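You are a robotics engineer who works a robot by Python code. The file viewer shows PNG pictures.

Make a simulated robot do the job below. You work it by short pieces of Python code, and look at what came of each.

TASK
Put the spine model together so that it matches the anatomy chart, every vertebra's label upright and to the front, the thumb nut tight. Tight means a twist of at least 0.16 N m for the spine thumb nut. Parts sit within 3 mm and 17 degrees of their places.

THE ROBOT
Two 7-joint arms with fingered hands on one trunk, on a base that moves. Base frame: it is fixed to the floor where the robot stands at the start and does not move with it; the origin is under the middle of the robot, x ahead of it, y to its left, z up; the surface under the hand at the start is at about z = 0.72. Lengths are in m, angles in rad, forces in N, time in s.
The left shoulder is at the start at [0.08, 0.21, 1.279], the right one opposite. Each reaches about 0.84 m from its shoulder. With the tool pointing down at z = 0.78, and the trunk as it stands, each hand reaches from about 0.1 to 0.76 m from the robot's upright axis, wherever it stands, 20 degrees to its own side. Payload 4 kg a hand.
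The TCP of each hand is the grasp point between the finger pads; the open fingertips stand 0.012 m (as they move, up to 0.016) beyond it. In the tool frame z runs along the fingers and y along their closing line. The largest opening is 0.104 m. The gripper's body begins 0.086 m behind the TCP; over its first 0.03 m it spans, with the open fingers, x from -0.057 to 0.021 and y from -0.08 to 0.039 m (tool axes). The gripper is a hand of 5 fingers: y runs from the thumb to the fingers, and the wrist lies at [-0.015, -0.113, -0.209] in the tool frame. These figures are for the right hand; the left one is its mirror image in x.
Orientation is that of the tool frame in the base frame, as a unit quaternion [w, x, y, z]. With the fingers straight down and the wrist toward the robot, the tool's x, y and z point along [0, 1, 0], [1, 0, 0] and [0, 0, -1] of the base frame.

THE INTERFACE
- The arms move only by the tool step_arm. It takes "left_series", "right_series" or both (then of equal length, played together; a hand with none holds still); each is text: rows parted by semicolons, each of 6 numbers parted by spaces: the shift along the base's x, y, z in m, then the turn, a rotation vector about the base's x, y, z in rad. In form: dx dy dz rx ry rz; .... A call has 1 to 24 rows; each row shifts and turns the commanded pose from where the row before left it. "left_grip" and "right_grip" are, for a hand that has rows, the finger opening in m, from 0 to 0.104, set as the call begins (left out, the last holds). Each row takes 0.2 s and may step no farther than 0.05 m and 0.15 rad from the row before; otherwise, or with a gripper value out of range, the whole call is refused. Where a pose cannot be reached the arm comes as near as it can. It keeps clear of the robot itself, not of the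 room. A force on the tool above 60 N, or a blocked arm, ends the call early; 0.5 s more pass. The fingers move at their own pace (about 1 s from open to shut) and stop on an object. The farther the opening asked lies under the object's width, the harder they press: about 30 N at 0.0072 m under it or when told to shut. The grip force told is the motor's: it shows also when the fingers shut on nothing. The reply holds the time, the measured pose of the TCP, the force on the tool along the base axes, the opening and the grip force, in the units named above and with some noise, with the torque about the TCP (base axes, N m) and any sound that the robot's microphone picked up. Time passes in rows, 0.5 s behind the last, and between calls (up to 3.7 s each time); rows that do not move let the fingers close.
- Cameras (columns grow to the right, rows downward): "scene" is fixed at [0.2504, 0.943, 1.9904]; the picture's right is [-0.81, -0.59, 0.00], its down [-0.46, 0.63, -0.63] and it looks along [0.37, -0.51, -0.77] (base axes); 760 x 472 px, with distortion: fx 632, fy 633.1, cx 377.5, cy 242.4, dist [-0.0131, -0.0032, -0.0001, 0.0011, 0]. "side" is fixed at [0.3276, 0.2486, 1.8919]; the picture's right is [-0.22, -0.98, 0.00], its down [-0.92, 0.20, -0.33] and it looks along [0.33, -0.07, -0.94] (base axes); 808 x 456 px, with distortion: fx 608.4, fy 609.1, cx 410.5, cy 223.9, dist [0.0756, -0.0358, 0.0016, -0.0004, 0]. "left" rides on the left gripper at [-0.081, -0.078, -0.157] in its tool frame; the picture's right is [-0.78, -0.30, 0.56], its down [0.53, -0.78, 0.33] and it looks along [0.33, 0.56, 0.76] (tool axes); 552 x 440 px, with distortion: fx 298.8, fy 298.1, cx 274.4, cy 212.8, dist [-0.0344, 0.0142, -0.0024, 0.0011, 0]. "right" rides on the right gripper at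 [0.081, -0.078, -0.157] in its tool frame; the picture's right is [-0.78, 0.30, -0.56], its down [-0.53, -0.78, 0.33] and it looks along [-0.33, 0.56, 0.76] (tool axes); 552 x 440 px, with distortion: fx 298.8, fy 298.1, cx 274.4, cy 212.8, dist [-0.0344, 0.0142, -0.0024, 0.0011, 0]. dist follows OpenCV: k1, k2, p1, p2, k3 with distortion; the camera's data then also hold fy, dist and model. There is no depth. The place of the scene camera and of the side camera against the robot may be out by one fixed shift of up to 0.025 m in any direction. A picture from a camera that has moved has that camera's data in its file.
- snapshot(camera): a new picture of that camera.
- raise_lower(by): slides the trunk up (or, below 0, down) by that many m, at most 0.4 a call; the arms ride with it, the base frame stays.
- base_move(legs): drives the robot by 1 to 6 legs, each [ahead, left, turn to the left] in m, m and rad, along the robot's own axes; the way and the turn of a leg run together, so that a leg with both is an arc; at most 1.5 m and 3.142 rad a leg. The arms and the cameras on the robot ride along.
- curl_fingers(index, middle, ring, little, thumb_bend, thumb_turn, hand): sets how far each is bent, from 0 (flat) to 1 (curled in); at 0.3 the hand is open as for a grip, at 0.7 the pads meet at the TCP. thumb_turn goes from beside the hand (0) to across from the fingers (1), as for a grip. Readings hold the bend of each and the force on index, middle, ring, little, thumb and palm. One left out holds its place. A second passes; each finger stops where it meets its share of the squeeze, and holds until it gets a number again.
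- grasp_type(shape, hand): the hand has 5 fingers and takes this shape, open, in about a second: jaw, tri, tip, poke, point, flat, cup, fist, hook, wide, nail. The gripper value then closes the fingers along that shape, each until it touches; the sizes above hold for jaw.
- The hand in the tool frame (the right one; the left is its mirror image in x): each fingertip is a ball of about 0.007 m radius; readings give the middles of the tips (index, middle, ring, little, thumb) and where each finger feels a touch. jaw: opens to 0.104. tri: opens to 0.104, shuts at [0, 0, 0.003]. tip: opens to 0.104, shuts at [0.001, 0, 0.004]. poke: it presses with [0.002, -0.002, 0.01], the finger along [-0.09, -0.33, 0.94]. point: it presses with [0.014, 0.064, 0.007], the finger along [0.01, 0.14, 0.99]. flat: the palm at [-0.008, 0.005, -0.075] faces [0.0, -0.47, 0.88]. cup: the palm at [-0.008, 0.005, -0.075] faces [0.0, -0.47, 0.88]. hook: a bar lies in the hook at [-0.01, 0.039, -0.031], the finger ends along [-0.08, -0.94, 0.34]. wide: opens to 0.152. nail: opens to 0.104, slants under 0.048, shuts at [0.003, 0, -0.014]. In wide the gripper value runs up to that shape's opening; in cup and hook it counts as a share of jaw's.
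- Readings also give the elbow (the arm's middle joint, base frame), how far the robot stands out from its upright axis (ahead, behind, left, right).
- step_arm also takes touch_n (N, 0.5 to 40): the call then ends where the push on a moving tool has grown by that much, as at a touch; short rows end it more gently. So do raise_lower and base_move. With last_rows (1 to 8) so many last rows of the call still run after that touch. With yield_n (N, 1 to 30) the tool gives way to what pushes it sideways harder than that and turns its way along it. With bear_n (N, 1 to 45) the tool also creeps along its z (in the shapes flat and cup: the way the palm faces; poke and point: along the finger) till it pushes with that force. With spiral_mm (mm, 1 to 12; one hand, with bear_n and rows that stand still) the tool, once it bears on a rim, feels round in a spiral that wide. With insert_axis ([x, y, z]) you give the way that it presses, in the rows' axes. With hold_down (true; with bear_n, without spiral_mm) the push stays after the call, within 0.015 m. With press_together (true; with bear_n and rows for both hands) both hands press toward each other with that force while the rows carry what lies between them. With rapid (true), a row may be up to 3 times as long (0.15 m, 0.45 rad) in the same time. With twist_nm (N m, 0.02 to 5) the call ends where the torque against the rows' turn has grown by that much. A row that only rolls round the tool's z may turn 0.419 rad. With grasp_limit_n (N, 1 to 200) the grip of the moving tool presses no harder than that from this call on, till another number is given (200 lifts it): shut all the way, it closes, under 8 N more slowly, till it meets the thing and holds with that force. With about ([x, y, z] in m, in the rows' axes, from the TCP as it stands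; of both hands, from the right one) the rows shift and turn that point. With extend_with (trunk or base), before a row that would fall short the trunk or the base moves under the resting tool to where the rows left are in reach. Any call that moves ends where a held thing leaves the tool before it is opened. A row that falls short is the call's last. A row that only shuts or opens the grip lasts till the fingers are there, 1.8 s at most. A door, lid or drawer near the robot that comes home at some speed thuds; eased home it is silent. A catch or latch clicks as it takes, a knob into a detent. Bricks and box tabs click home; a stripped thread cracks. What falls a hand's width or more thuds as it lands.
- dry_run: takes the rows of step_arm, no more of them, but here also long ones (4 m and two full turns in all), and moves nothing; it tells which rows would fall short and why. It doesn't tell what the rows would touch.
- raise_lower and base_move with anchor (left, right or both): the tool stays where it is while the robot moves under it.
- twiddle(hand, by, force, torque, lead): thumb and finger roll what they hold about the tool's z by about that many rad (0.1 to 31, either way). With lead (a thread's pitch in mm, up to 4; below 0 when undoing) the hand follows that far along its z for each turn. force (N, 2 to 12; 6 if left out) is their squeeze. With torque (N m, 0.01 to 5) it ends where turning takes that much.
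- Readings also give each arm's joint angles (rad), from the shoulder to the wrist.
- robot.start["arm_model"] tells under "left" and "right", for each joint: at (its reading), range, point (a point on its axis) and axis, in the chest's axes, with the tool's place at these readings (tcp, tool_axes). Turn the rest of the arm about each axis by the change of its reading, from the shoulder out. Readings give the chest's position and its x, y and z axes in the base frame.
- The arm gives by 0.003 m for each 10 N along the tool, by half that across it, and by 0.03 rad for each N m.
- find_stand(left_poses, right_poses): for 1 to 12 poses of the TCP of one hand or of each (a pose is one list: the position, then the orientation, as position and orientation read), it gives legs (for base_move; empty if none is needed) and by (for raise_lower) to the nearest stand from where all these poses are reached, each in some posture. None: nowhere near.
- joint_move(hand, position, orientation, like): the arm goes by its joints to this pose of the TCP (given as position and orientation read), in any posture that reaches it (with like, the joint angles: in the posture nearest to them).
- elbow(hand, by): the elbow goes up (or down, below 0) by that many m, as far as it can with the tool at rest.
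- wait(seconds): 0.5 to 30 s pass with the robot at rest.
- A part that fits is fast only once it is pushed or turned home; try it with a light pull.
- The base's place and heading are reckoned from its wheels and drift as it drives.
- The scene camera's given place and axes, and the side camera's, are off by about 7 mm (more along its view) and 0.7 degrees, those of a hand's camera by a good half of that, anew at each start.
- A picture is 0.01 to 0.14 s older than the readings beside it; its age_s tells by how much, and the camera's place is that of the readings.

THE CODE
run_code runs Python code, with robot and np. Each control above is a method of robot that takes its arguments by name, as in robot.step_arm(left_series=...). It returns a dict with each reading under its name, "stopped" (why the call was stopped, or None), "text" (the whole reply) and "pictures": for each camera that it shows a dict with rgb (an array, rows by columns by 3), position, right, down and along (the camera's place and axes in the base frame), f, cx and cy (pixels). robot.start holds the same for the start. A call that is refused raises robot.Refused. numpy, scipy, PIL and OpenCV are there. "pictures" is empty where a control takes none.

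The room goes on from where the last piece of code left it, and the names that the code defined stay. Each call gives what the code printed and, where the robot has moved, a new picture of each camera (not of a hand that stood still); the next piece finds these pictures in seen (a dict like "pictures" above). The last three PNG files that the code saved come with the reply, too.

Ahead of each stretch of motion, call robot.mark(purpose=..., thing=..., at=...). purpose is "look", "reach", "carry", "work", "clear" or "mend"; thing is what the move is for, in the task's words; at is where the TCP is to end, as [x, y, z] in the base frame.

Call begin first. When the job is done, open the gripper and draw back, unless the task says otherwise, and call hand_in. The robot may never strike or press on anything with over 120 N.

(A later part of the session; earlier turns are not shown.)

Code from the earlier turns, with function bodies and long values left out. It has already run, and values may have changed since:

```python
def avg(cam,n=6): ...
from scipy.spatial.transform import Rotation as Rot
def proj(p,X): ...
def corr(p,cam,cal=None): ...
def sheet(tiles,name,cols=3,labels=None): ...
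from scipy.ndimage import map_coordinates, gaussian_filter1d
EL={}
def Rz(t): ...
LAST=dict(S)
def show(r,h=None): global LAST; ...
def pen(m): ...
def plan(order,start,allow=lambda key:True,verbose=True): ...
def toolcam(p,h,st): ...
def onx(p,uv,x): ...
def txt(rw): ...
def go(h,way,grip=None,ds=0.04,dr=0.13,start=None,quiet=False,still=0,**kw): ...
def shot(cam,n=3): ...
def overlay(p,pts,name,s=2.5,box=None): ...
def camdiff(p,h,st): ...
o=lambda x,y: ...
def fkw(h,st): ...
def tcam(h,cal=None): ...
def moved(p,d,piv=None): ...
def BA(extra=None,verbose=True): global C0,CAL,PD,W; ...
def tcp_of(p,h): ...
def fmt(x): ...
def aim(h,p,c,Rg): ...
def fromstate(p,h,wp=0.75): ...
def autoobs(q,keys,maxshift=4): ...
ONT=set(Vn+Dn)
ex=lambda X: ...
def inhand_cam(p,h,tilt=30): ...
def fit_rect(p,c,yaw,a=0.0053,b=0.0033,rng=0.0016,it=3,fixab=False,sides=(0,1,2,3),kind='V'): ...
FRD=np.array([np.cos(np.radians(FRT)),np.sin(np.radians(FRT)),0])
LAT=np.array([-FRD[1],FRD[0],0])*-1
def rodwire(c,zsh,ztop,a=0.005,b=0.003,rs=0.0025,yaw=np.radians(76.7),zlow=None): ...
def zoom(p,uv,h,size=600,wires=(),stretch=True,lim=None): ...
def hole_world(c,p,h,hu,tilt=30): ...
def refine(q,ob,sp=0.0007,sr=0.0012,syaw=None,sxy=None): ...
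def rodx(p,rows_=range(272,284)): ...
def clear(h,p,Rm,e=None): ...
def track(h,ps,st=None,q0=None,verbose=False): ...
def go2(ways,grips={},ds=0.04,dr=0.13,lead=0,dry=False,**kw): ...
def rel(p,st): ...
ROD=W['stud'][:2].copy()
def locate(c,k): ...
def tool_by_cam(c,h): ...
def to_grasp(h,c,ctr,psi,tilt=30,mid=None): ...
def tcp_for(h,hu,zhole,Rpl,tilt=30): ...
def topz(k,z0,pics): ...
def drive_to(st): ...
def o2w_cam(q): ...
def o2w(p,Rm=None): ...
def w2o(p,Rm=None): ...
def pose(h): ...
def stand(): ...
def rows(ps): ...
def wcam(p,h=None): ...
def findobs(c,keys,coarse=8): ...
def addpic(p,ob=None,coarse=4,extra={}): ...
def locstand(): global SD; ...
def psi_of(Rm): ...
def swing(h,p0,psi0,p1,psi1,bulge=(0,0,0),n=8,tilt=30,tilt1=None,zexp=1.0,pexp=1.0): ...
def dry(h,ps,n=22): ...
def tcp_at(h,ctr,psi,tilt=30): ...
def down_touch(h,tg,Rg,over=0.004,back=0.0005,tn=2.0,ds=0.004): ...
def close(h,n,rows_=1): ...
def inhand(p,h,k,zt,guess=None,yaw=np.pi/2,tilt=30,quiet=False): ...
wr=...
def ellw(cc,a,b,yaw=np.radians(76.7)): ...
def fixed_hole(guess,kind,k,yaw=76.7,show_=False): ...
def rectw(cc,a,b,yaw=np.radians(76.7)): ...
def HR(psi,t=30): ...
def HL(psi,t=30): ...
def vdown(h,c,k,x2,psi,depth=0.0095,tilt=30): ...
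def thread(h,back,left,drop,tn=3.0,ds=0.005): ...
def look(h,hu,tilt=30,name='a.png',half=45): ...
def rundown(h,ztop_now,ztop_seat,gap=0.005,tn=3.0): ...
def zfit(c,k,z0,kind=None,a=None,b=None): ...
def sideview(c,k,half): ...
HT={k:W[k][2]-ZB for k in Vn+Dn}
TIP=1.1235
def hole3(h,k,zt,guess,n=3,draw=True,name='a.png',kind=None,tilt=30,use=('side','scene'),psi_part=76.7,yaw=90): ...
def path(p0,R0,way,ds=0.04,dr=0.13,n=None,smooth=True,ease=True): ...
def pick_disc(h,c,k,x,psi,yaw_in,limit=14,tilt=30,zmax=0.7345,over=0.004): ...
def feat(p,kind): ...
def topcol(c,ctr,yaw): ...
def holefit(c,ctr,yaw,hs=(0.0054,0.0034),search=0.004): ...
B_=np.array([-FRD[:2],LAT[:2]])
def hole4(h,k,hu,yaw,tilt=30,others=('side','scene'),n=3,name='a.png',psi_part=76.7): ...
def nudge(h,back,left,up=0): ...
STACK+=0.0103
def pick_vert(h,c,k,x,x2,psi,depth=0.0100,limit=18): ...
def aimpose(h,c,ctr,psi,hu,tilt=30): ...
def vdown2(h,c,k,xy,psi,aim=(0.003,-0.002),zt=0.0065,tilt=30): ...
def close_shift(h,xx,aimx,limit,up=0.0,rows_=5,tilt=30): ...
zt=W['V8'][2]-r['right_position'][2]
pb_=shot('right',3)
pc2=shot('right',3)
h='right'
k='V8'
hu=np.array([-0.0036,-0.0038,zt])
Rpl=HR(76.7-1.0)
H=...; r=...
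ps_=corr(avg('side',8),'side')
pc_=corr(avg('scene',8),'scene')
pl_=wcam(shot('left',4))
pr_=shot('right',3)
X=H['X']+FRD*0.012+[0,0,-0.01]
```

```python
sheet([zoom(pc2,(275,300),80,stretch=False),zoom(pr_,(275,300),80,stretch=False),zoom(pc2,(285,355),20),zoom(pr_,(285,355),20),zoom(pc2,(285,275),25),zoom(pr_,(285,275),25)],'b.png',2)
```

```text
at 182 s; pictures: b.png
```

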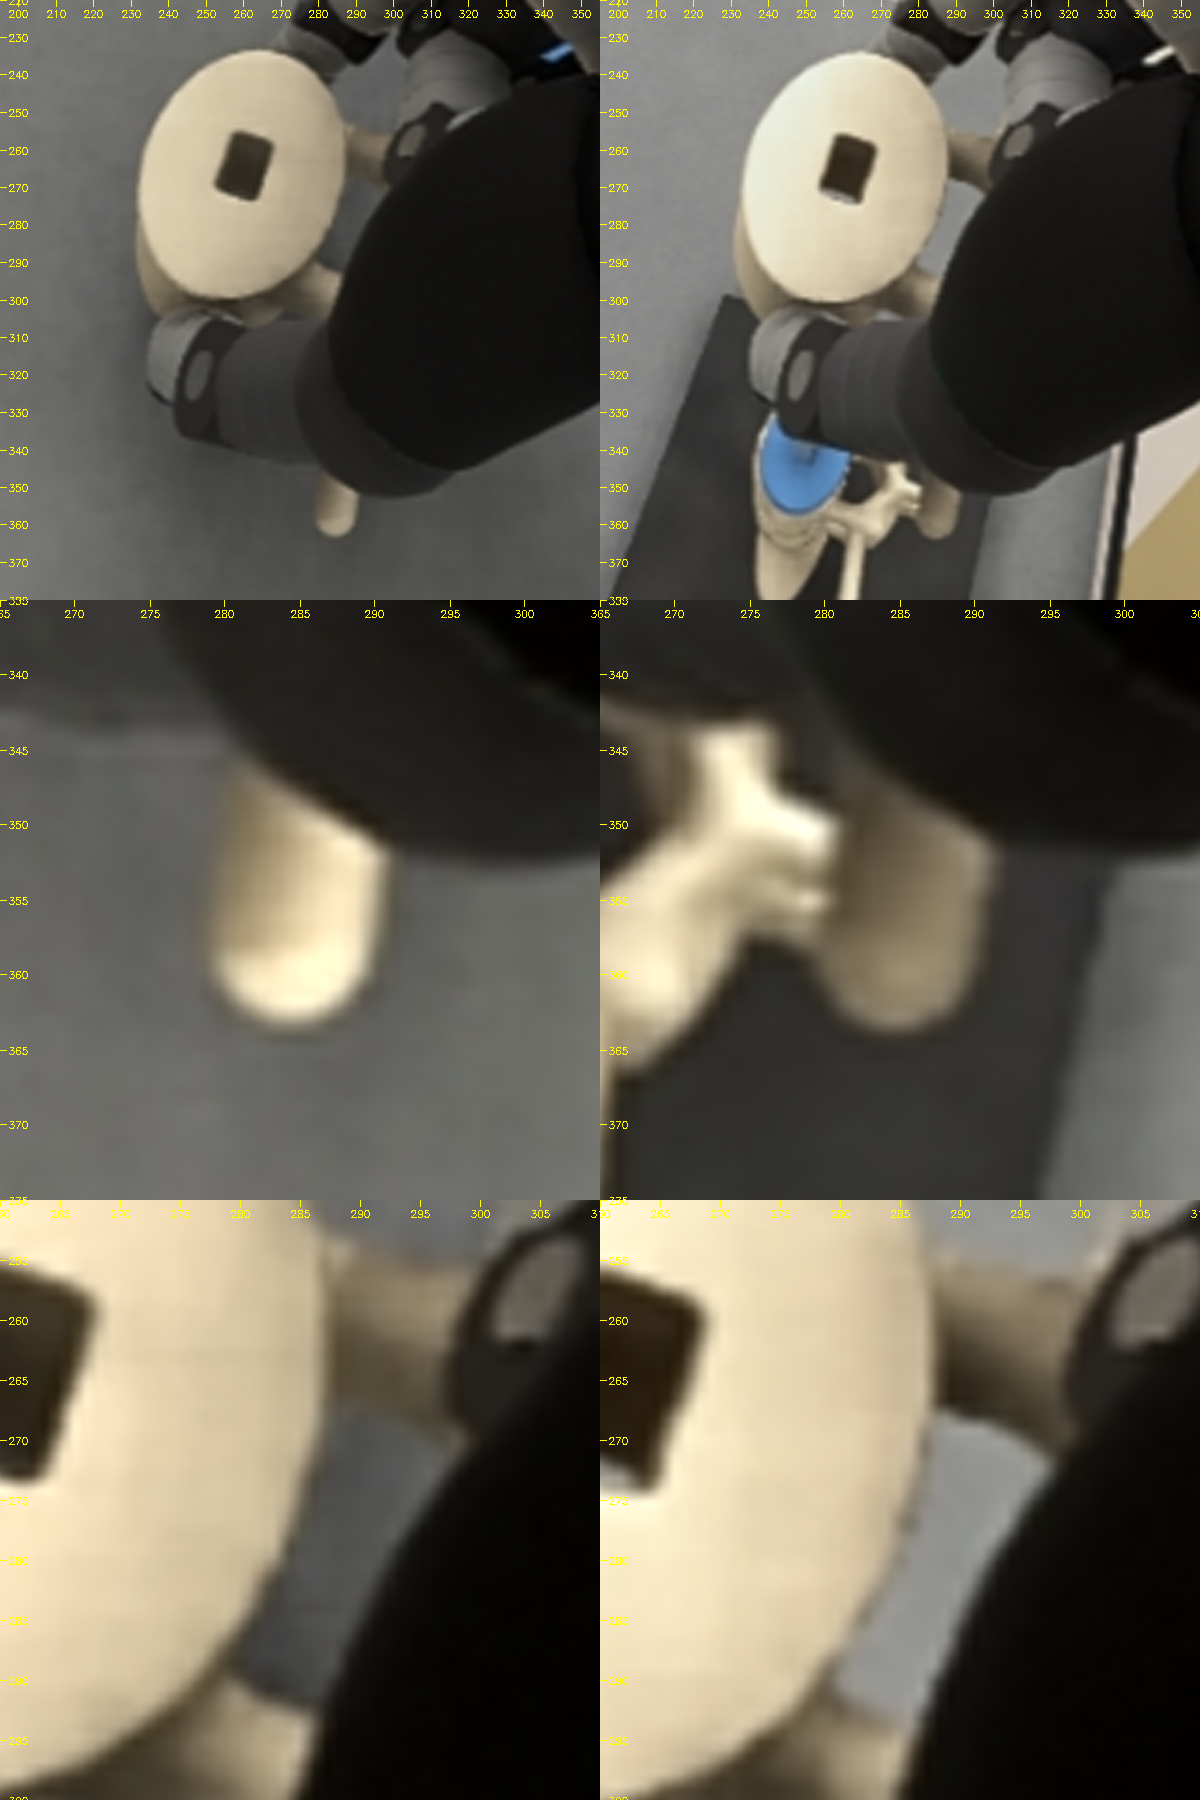

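```python
r=thread('right',0.1,1.5,0.046)
hu=H['hu'].copy(); hu[0]-=0.0003
hw=look('right',hu)
```

```text
t 182.8 stopped: stopped in row 3 (right hand): the force on the tool changed by as much as was asked; the commanded pose now lies on the row's line, as far along as the tool got | base [0.2741, 0.3197, -0.216] chest z 1.4407
  right [0.6823, 0.4224, 1.1395] [-0.256, 0.12, 0.959, 0.031] F [-0.3, 0.0, 1.1] T [-0.01, -0.03, 0.0] w 0.0365 g 7.2 ff [6.8, 0.0, 0.0, 0.0, 7.0, 0.1] q [-0.195, 0.984, -0.927, 0.998, 1.484, -1.384, -0.45]
   right_touch [[-0.0005, 0.0179, 0.0039], None, None, None, [0.0008, -0.0265, 0.0041]]
went down 0.005300000000000082 side [0.  2.6]
hole top [0.6774 0.4169 1.1476] back,left mm [ 0.6 -0. ]
at 183 s; pictures: scene, right, side, a.png
```

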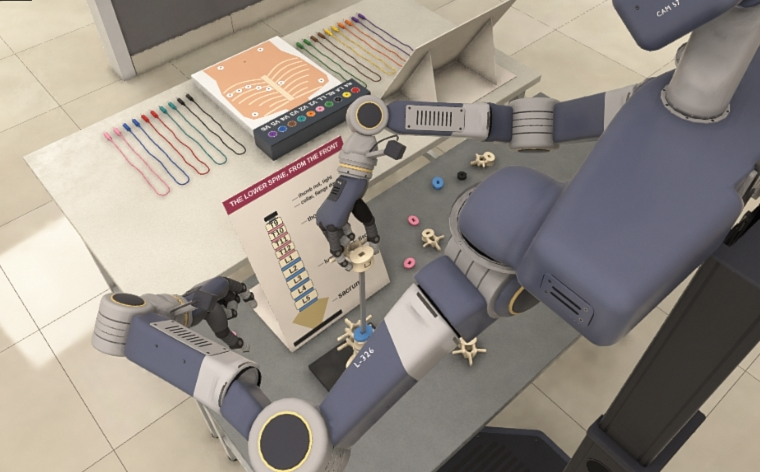

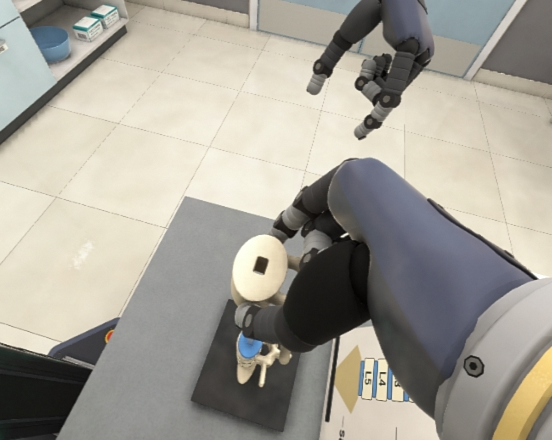

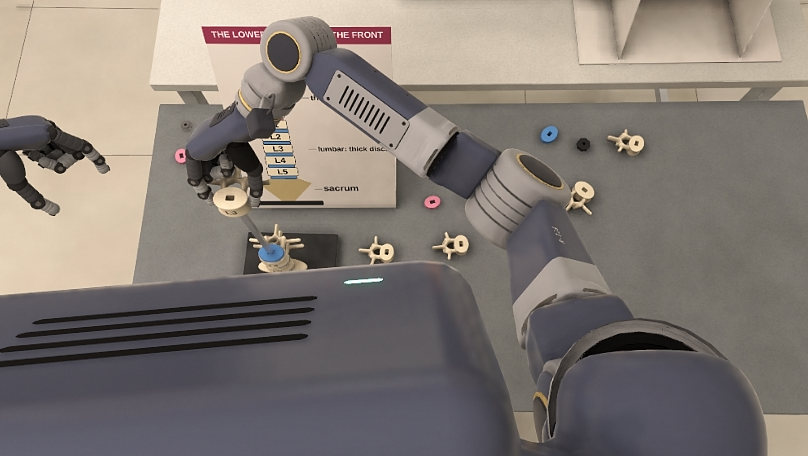

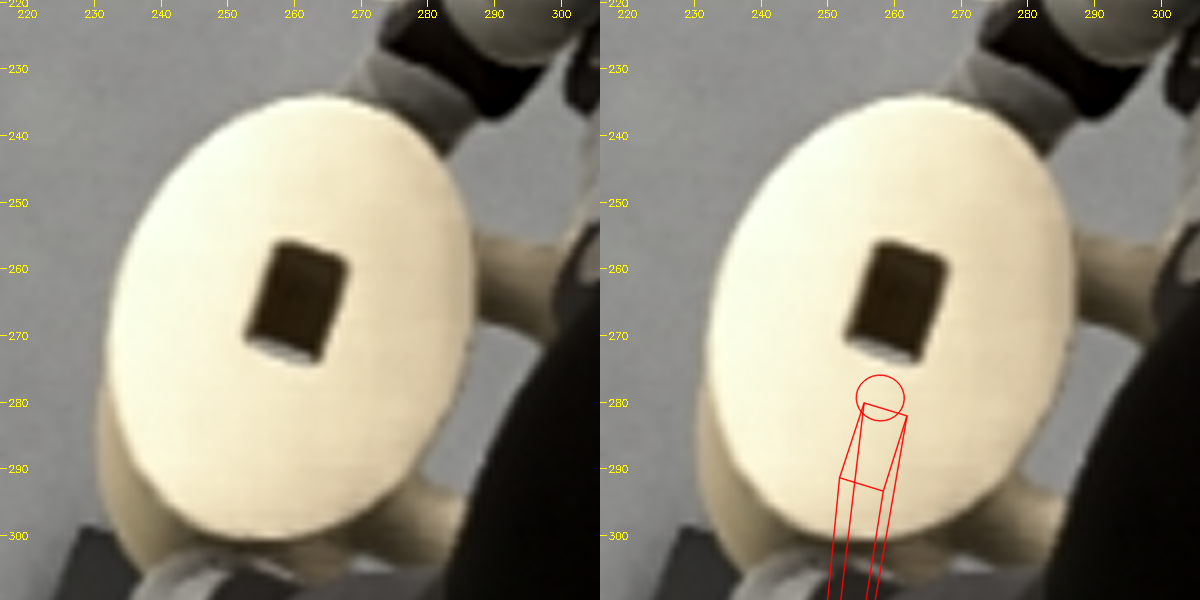

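```python
ps_=corr(avg('side',8),'side'); pc_=corr(avg('scene',8),'scene'); pl_=wcam(shot('left',4)); pl_,_=refine(pl_,findobs(pl_,ONT,3)); pr_=wcam(shot('right',3))
def partw(X,yaw,pitch,k,roll=0):
    Rp=Rz(np.radians(yaw))@Rot.from_euler('xy',[pitch,roll],degrees=True).as_matrix(); th=np.linspace(0,2*np.pi,61)
    E=np.c_[EL[k][2]*np.cos(th),EL[k][3]*np.sin(th),0*th]
    return [E@Rp.T+X,(E+[0,0,-HT[k]])@Rp.T+X]
X=np.array([0.6774,0.4171,1.1478])
w_=partw(X,76.7,0,'V8')+wr
sheet([zoom(ps_,proj(ps_,X-[0,0,0.012])[0],28,wires=w_),zoom(pc_,proj(pc_,X-[0,0,0.012])[0],22,wires=w_),zoom(pl_,proj(pl_,X-[0,0,0.015])[0],45,wires=w_),zoom(ps_,proj(ps_,X-[0,0,0.012])[0],28),zoom(pc_,proj(pc_,X-[0,0,0.012])[0],22),zoom(pl_,proj(pl_,X-[0,0,0.015])[0],45)],'b.png',3)
```

```text
at 183 s; pictures: b.png
```

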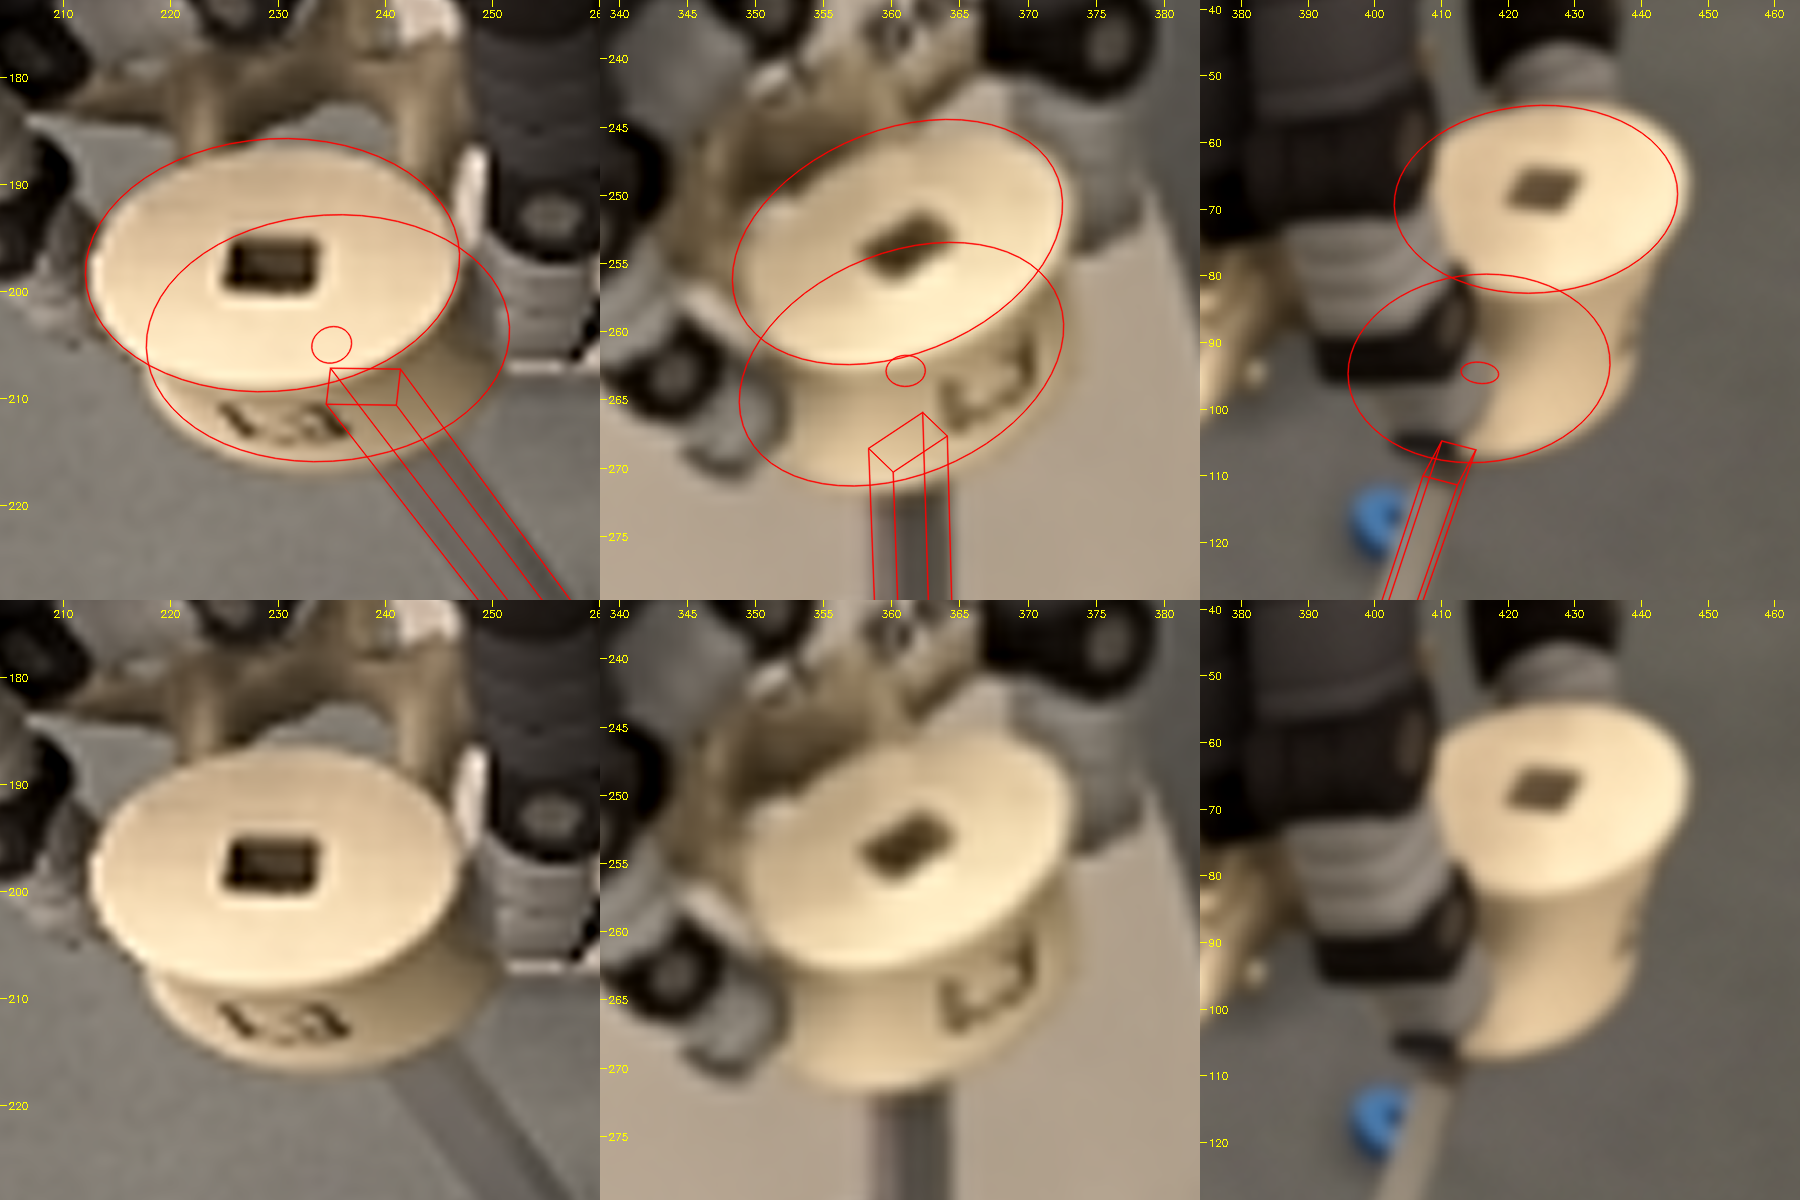

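```python
p,Rm=pose('right'); d=-FRD*0.0014
r=go('right',[(p+d*0.5+[0,0,0.0012],Rm),(p+d+[0,0,0.0006],Rm),(p+d+[0,0,-0.040],Rm)],ds=0.004,touch_n=3); print('down',p[2]-r['right_position'][2],(B_@(pose('right')[0]-p)[:2]*1000).round(1))
hw=look('right',hu)
```

```text
t 183.8 stopped: stopped in row 3 (right hand): the force on the tool changed by as much as was asked; the commanded pose now lies on the row's line, as far along as the tool got | base [0.2741, 0.3197, -0.216] chest z 1.4406
  right [0.6826, 0.4225, 1.1399] [-0.256, 0.12, 0.959, 0.031] F [-1.5, -0.1, 1.0] T [0.02, 0.04, -0.01] w 0.0365 g 7.5 ff [7.1, 0.0, 0.0, 0.0, 6.9, 0.1] q [-0.201, 0.988, -0.923, 0.99, 1.484, -1.384, -0.456]
   right_touch [[0.0004, 0.0181, 0.0033], None, None, None, [0.0011, -0.0276, 0.004]]
down -0.00039999999999995595 [0.3 0.2]
hole top [0.6779 0.4171 1.1479] back,left mm [1.1 0.2]
at 184 s; pictures: scene, side, a.png
```

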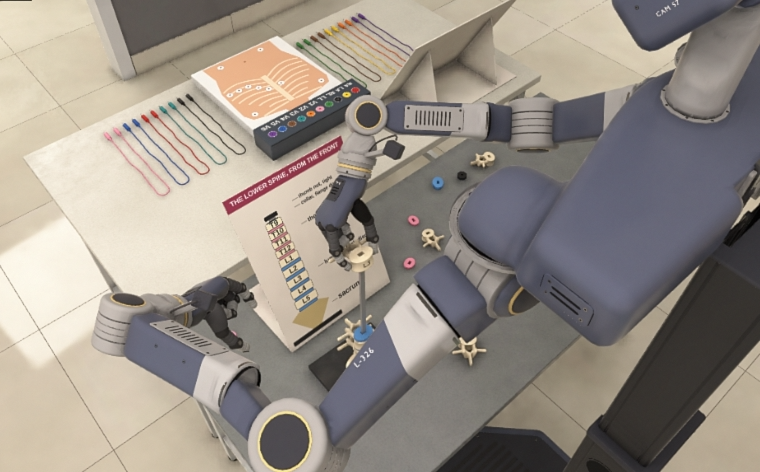

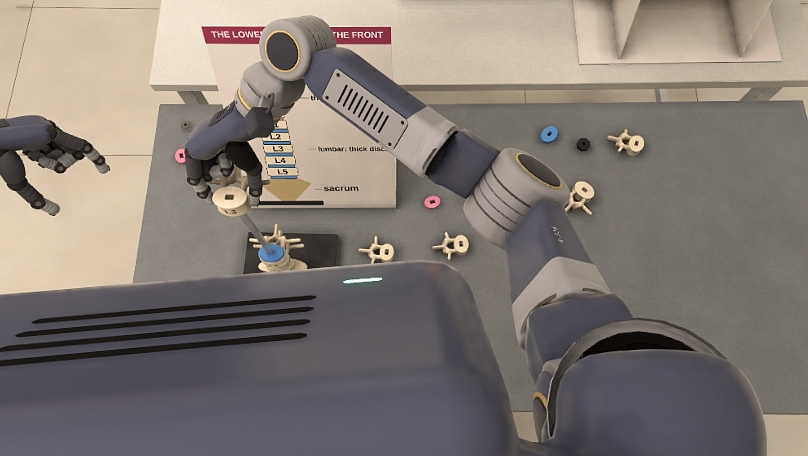

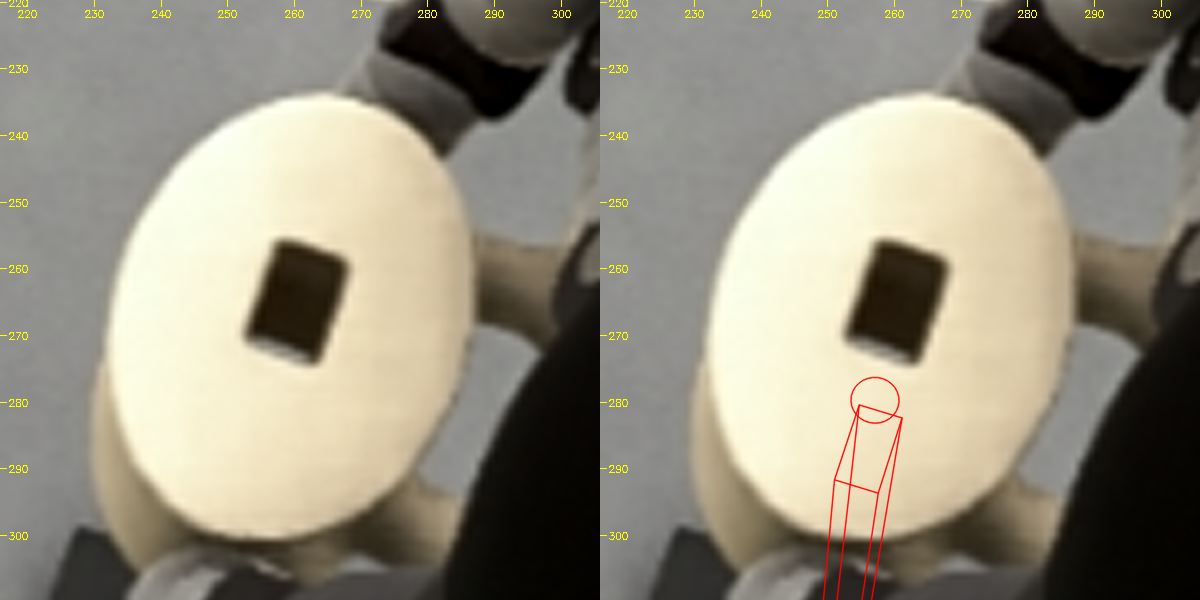

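```python
ps_=corr(avg('side',10),'side'); pc_=corr(avg('scene',10),'scene'); pl_=wcam(shot('left',6)); pl_,_=refine(pl_,findobs(pl_,ONT,3)); pr0=shot('right',4); pr_=wcam(pr0)
def gray(c): return c.get('f32',c['rgb']).astype(np.float32).mean(2)
def edgept(G,uv,n,rng=2.5,sign=-1):
    t=np.linspace(-rng,rng,51); P=uv[:,None]+n[:,None]*t[None,:,None]
    g=map_coordinates(G,[P[...,1].ravel(),P[...,0].ravel()],order=3,mode='nearest').reshape(len(uv),-1)
    D=sign*gaussian_filter1d(g,3,axis=1,order=1,mode='nearest'); j=D.argmax(1); return P[np.arange(len(uv)),j],D.max(1)*10,(j>0)&(j<50)
def rodoff(c,z0,z1,sign):
    "offset in px of the rod's silhouette middle from the model"
    G=gray(c); zs=np.linspace(z0,z1,15); C=proj(c,np.c_[np.tile(ROD,(15,1)),zs]); d=C[-1]-C[0]; n=np.array([-d[1],d[0]])/np.linalg.norm(d)
    cor=np.array([[i*.0045,j*.0025,0] for i in(-1,1) for j in(-1,1)])@Rz(np.radians(76.7)).T; out=[]
    for z,cc in zip(zs,C):
        e=(proj(c,np.r_[ROD,z]+cor)-cc)@n; uv=np.array([cc+n*e.max(),cc+n*e.min()]); P,w,ok=edgept(G,uv,np.array([n,-n]),2,sign); out.append((P-uv)@n)
    out=np.array(out); return n,np.median(out,0)
print('left',rodoff(pl_,1.03,1.085,-1)); print('scene',rodoff(pc_,1.03,1.085,1)); print('side',rodoff(ps_,1.03,1.085,1))
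X=np.array([0.6774,0.4171,1.1479])
for pit in (0,):
    w_=partw(X,76.7,-4,'V8')+wr
    sheet([zoom(ps_,proj(ps_,X-[0,0,0.012])[0],28,wires=w_),zoom(pc_,proj(pc_,X-[0,0,0.012])[0],22,wires=w_),zoom(pl_,proj(pl_,X-[0,0,0.015])[0],45,wires=w_),zoom(pr_,proj(pr_,X-[0,0,0.012])[0],50,wires=w_)],'b.png',2)
print([ (B_@(w[:-1].mean(0)[:2]-ROD)*1000).round(1) for w in w_[:2]])
```

```text
left (array([0.947 , 0.3211]), array([-0.72, -0.96]))
scene (array([ 0.9995, -0.0322]), array([ 0.  , -0.32]))
side (array([ 0.7972, -0.6037]), array([ 0.32, -0.08]))
[array([0.5, 0.1]), array([2.3, 0.1])]
at 184 s; pictures: b.png
```

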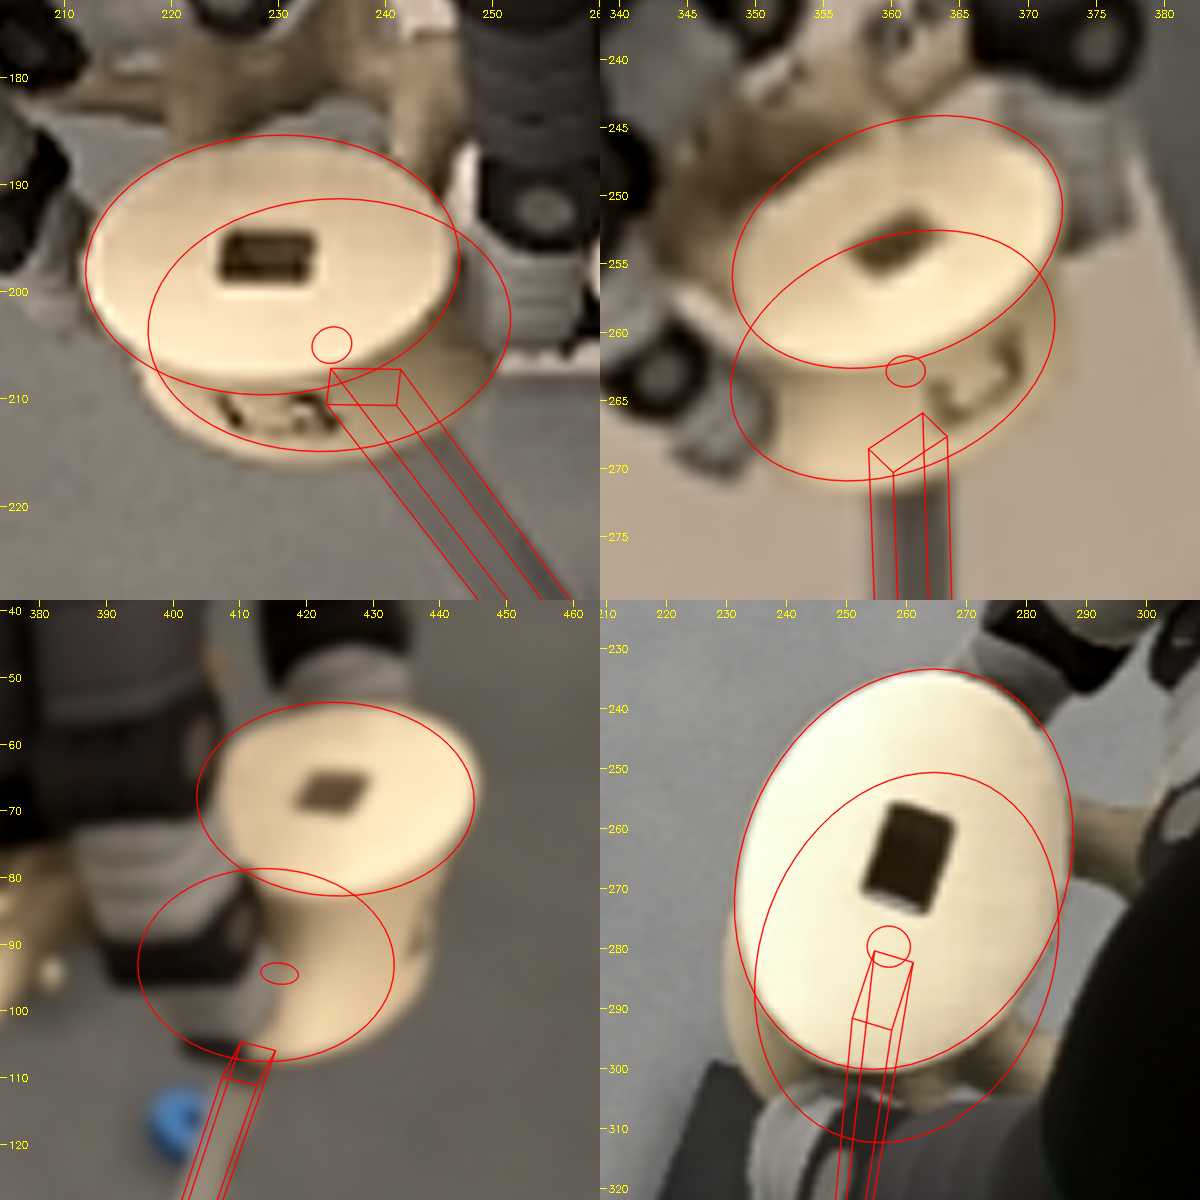

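```python
p,Rm=pose('right'); piv=p+Rm@np.array([0.0005,-0.004,0.004]); R2=Rm@HR(76.7,30).T@HR(76.7,26); p2=piv+[0,0,0.0035]-R2@np.array([0.0005,-0.004,0.004])
print(clear('right',p2+[0,0,STACK+HT['V8']-1.151],R2),clear('right',p2+[0,0,STACK+HT['V8']-1.151],Rm))
r=go('right',[(p+[0,0,0.003],Rm),(p2,R2)],ds=0.01,dr=0.05)
ps_=corr(avg('side',8),'side'); pc_=corr(avg('scene',8),'scene'); pl_=wcam(shot('left',5)); pl_,_=refine(pl_,findobs(pl_,ONT,3)); pr0=shot('right',4); pr_=wcam(pr0)
H=hole4('right','V8',np.array([-0.004,-0.004,zt]),91,tilt=26,others=('side','scene','left'))
X=H['X']; w_=partw(X,76.7,0,'V8')+wr
sheet([zoom(ps_,proj(ps_,X-[0,0,0.012])[0],28,wires=w_),zoom(pc_,proj(pc_,X-[0,0,0.012])[0],22,wires=w_),zoom(pl_,proj(pl_,X-[0,0,0.015])[0],45,wires=w_),zoom(pr_,proj(pr_,X-[0,0,0.012])[0],50,wires=w_)],'b.png',2)
```

```text
[0.0148 0.1275 0.192 ] [0.0184 0.113  0.1914]
t 184.6 stopped: None | base [0.2741, 0.3197, -0.216] chest z 1.4406
  right [0.683, 0.4245, 1.1425] [-0.223, 0.118, 0.967, 0.026] F [0.5, -0.5, -0.6] T [-0.01, 0.0, 0.0] w 0.0363 g 6.9 ff [7.1, 0.0, 0.1, 0.1, 6.9, 0.1] q [-0.187, 0.988, -0.942, 1.052, 1.435, -1.365, -0.433]
   right_touch [[0.0001, 0.018, 0.0041], None, None, None, [0.0008, -0.0271, 0.0048]]
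in hand (-0.0037 -0.0043) 11.8 x 8.0 yaw 91.1 e0.08 | by hand cam: back,left [0.5 1.6] z 1.1503 yaw off 0.2 []
    side [0.8 1.5] score 81 e0.05
    scene [0.1 1.3] score 81 e0.08
    left [0.6 0.3] score 88 e0.07
ALL back,left [0.5 1.3] z 1.1507
at 185 s; pictures: scene, right, side, b.png
```

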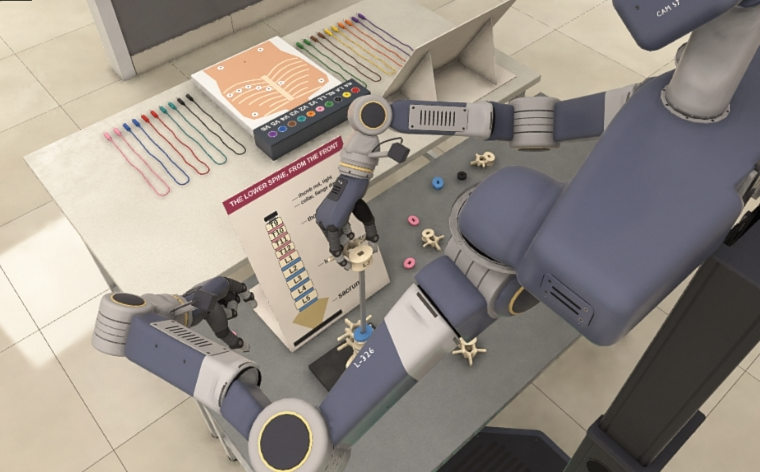

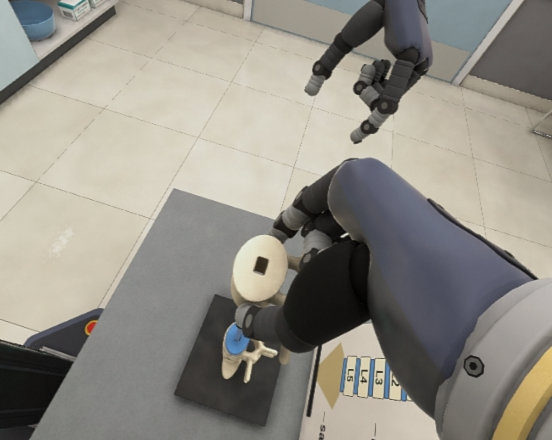

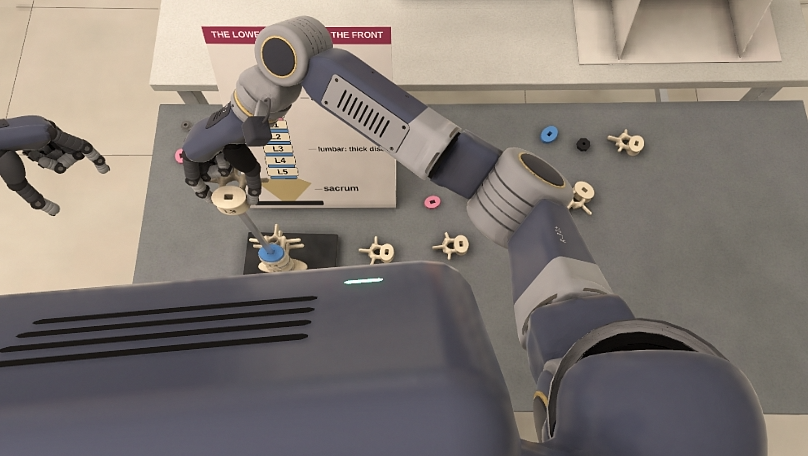

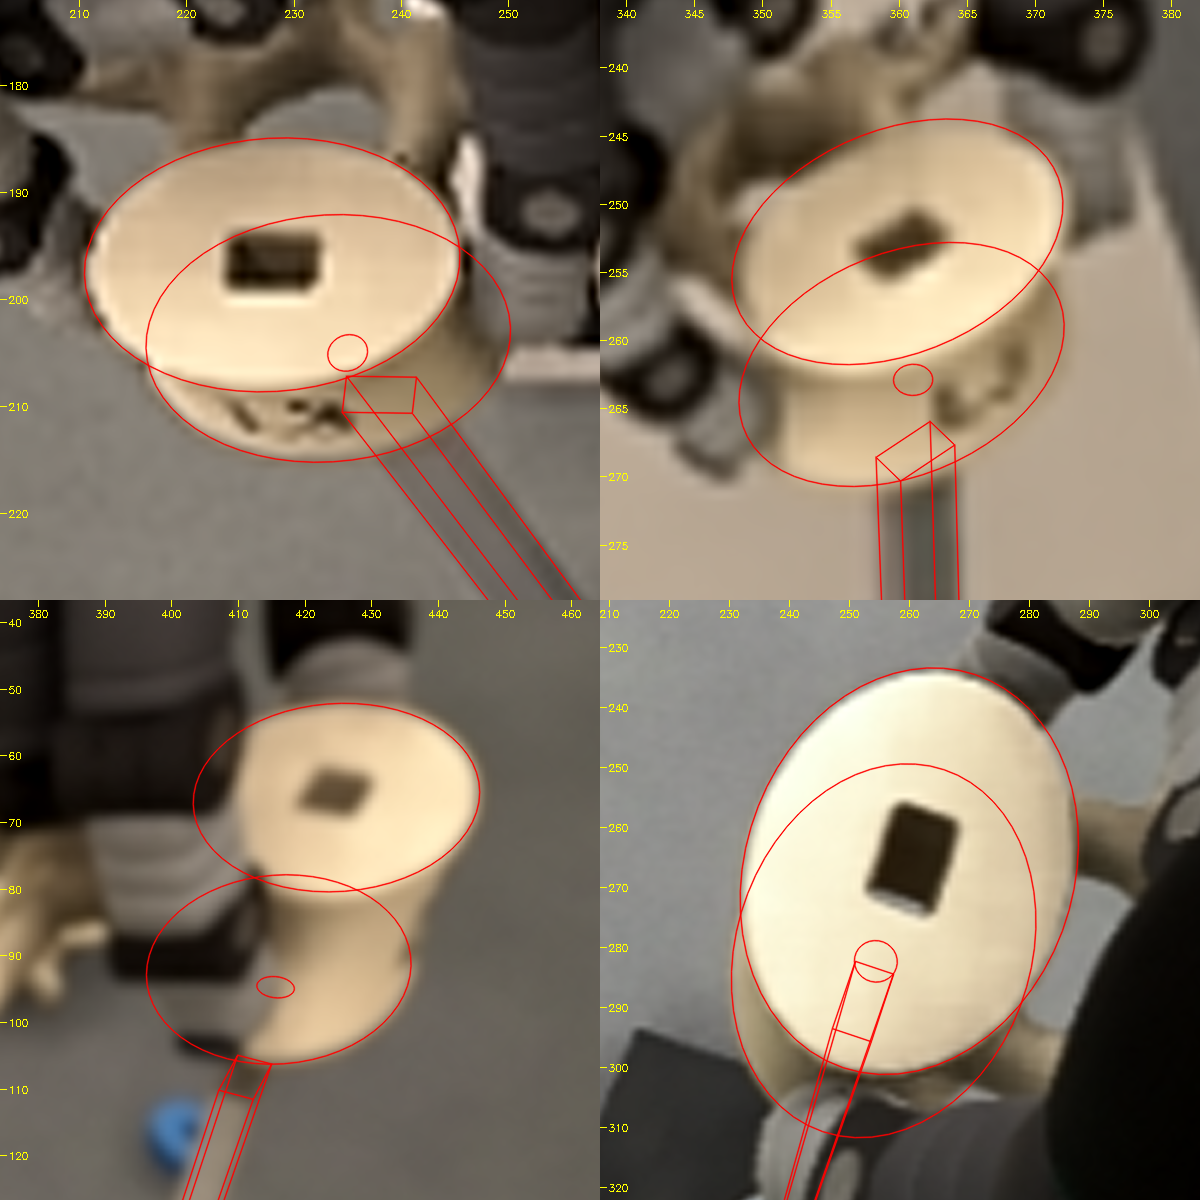

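```python
p,Rm=pose('right'); d=FRD*0.0003-LAT*0.0011
r=go('right',[(p+d+[0,0,-0.0003],Rm),(p+d+[0,0,-0.043],Rm)],ds=0.005,touch_n=3); print('down',p[2]-r['right_position'][2],(B_@(pose('right')[0]-p)[:2]*1000).round(1))
hu=H['hu']; hw=look('right',hu,tilt=26)
```

```text
t 186.8 stopped: None | base [0.2741, 0.3197, -0.216] chest z 1.4407
  right [0.6832, 0.4245, 1.0998] [-0.224, 0.118, 0.967, 0.026] F [-1.1, -1.1, 0.0] T [0.01, 0.02, 0.01] w 0.0363 g 7.3 ff [6.3, 0.0, 0.0, 0.1, 7.1, 0.0] q [-0.206, 0.93, -0.944, 0.977, 1.415, -1.312, -0.525]
   right_touch [[0.0002, 0.0179, 0.0034], None, None, None, [0.0012, -0.0272, 0.0041]]
down 0.04269999999999996 [0.2 0. ]
hole top [0.678  0.4184 1.1078] back,left mm [0.8 1.5]
at 187 s; pictures: scene, right, side, a.png
```

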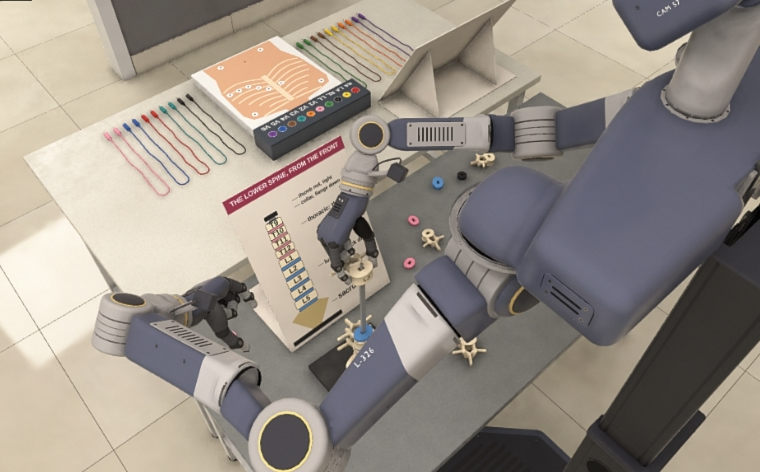

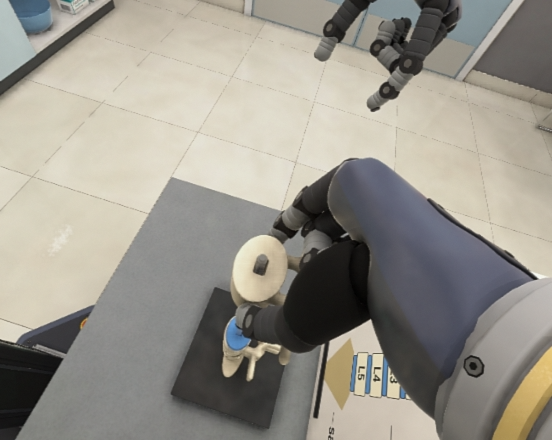

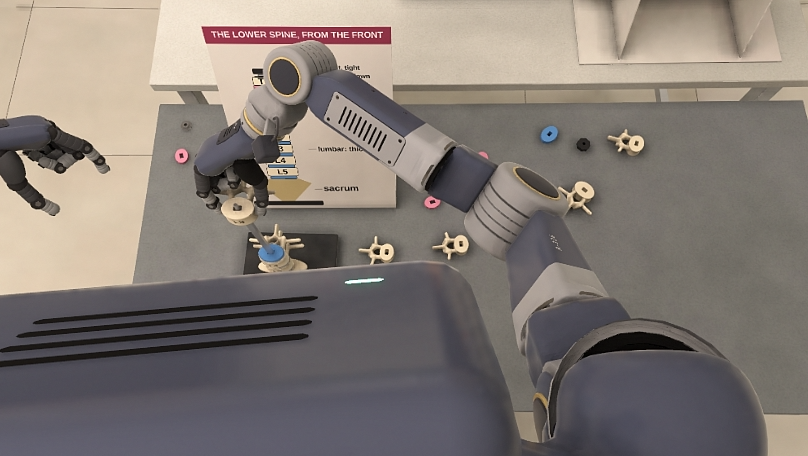

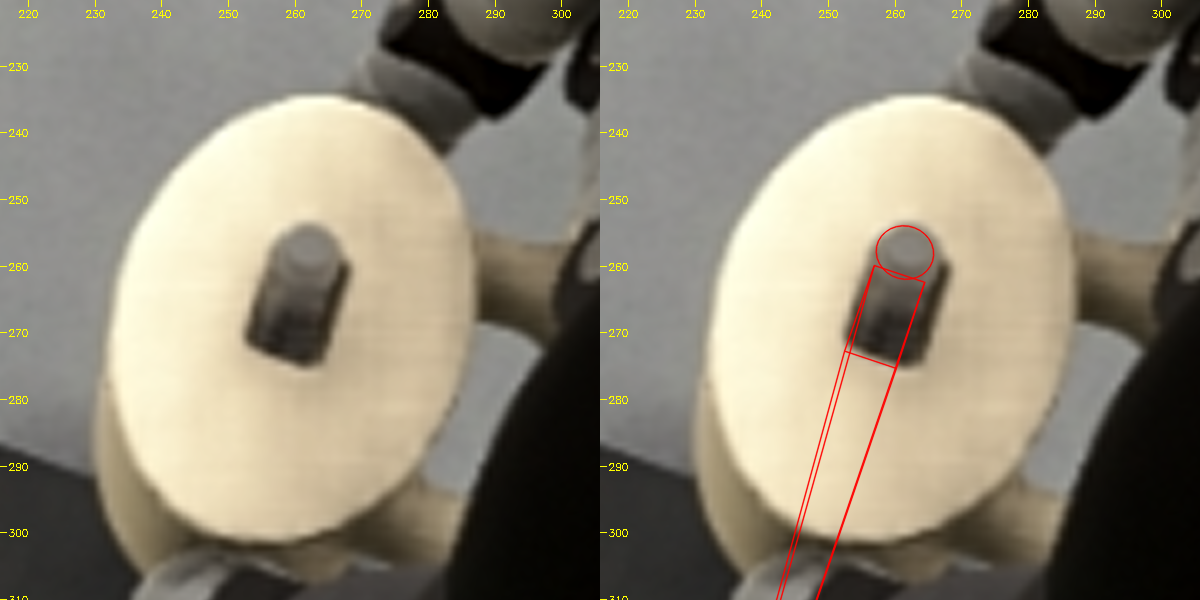

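```python
r=nudge('right',-0.5,-0.9)
r=rundown('right',hw[2],STACK+HT['V8']+0.0005)
pr0=shot('right',3); pl_=shot('left',3); ps0=shot('side',5); pc0=shot('scene',5)
X=np.r_[ROD,STACK+HT['V8']]
sheet([zoom(wcam(pr0),proj(wcam(pr0),X)[0],60),zoom(wcam(pl_),proj(wcam(pl_),X-[0,0,0.02])[0],55),zoom(corr(pc0,'scene'),proj(corr(pc0,'scene'),X-[0,0,0.02])[0],30)],'a.png',3)
```

```text
t 187.2 stopped: None | base [0.2741, 0.3197, -0.216] chest z 1.4406
  right [0.682, 0.4234, 1.101] [-0.224, 0.118, 0.967, 0.026] F [-0.3, -0.6, 0.0] T [-0.02, -0.03, 0.01] w 0.0363 g 7.1 ff [6.7, 0.0, 0.0, 0.0, 6.8, 0.0] q [-0.202, 0.925, -0.946, 0.986, 1.414, -1.312, -0.524]
   right_touch [[-0.0006, 0.0186, 0.0038], None, None, None, [0.0008, -0.028, 0.0036]]
clearance at the seat [0.0146 0.1272 0.1931] other arm [0.1877 0.1807 0.2127] chest then 1.2544481606313125
t 190.0 stopped: None | base [0.2741, 0.3197, -0.216] chest z 1.2603
  right [0.683, 0.4216, 0.9193] [-0.224, 0.118, 0.967, 0.026] F [2.7, 0.6, 0.3] T [-0.02, -0.02, -0.01] w 0.0374 g 7.2 ff [7.6, 0.1, 0.1, 0.0, 6.9, 0.0] q [-0.195, 0.929, -0.956, 0.986, 1.421, -1.307, -0.524]
   right_touch [[0.0006, 0.0183, 0.0048], None, None, None, [0.0014, -0.0259, 0.0042]]
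t 191.2 stopped: the force on the tool changed by as much as was asked; the commanded pose is now the measured one | base [0.2741, 0.3197, -0.216] chest z 1.2502
  right [0.6828, 0.4223, 0.9142] [-0.224, 0.118, 0.967, 0.026] F [1.1, 0.1, 1.5] T [0.04, 0.01, -0.04] w 0.0378 g 6.7 ff [7.0, 0.0, 0.0, 0.1, 7.1, 0.1] q [-0.195, 0.935, -0.958, 0.99, 1.426, -1.312, -0.518]
   right_touch [[0.001, 0.0188, 0.0045], None, None, None, [0.0011, -0.0263, 0.0034]]
top of part at 0.9209854154855024 expected 0.9216335761168148
at 191 s; pictures: scene, right, left, side, a.png
```

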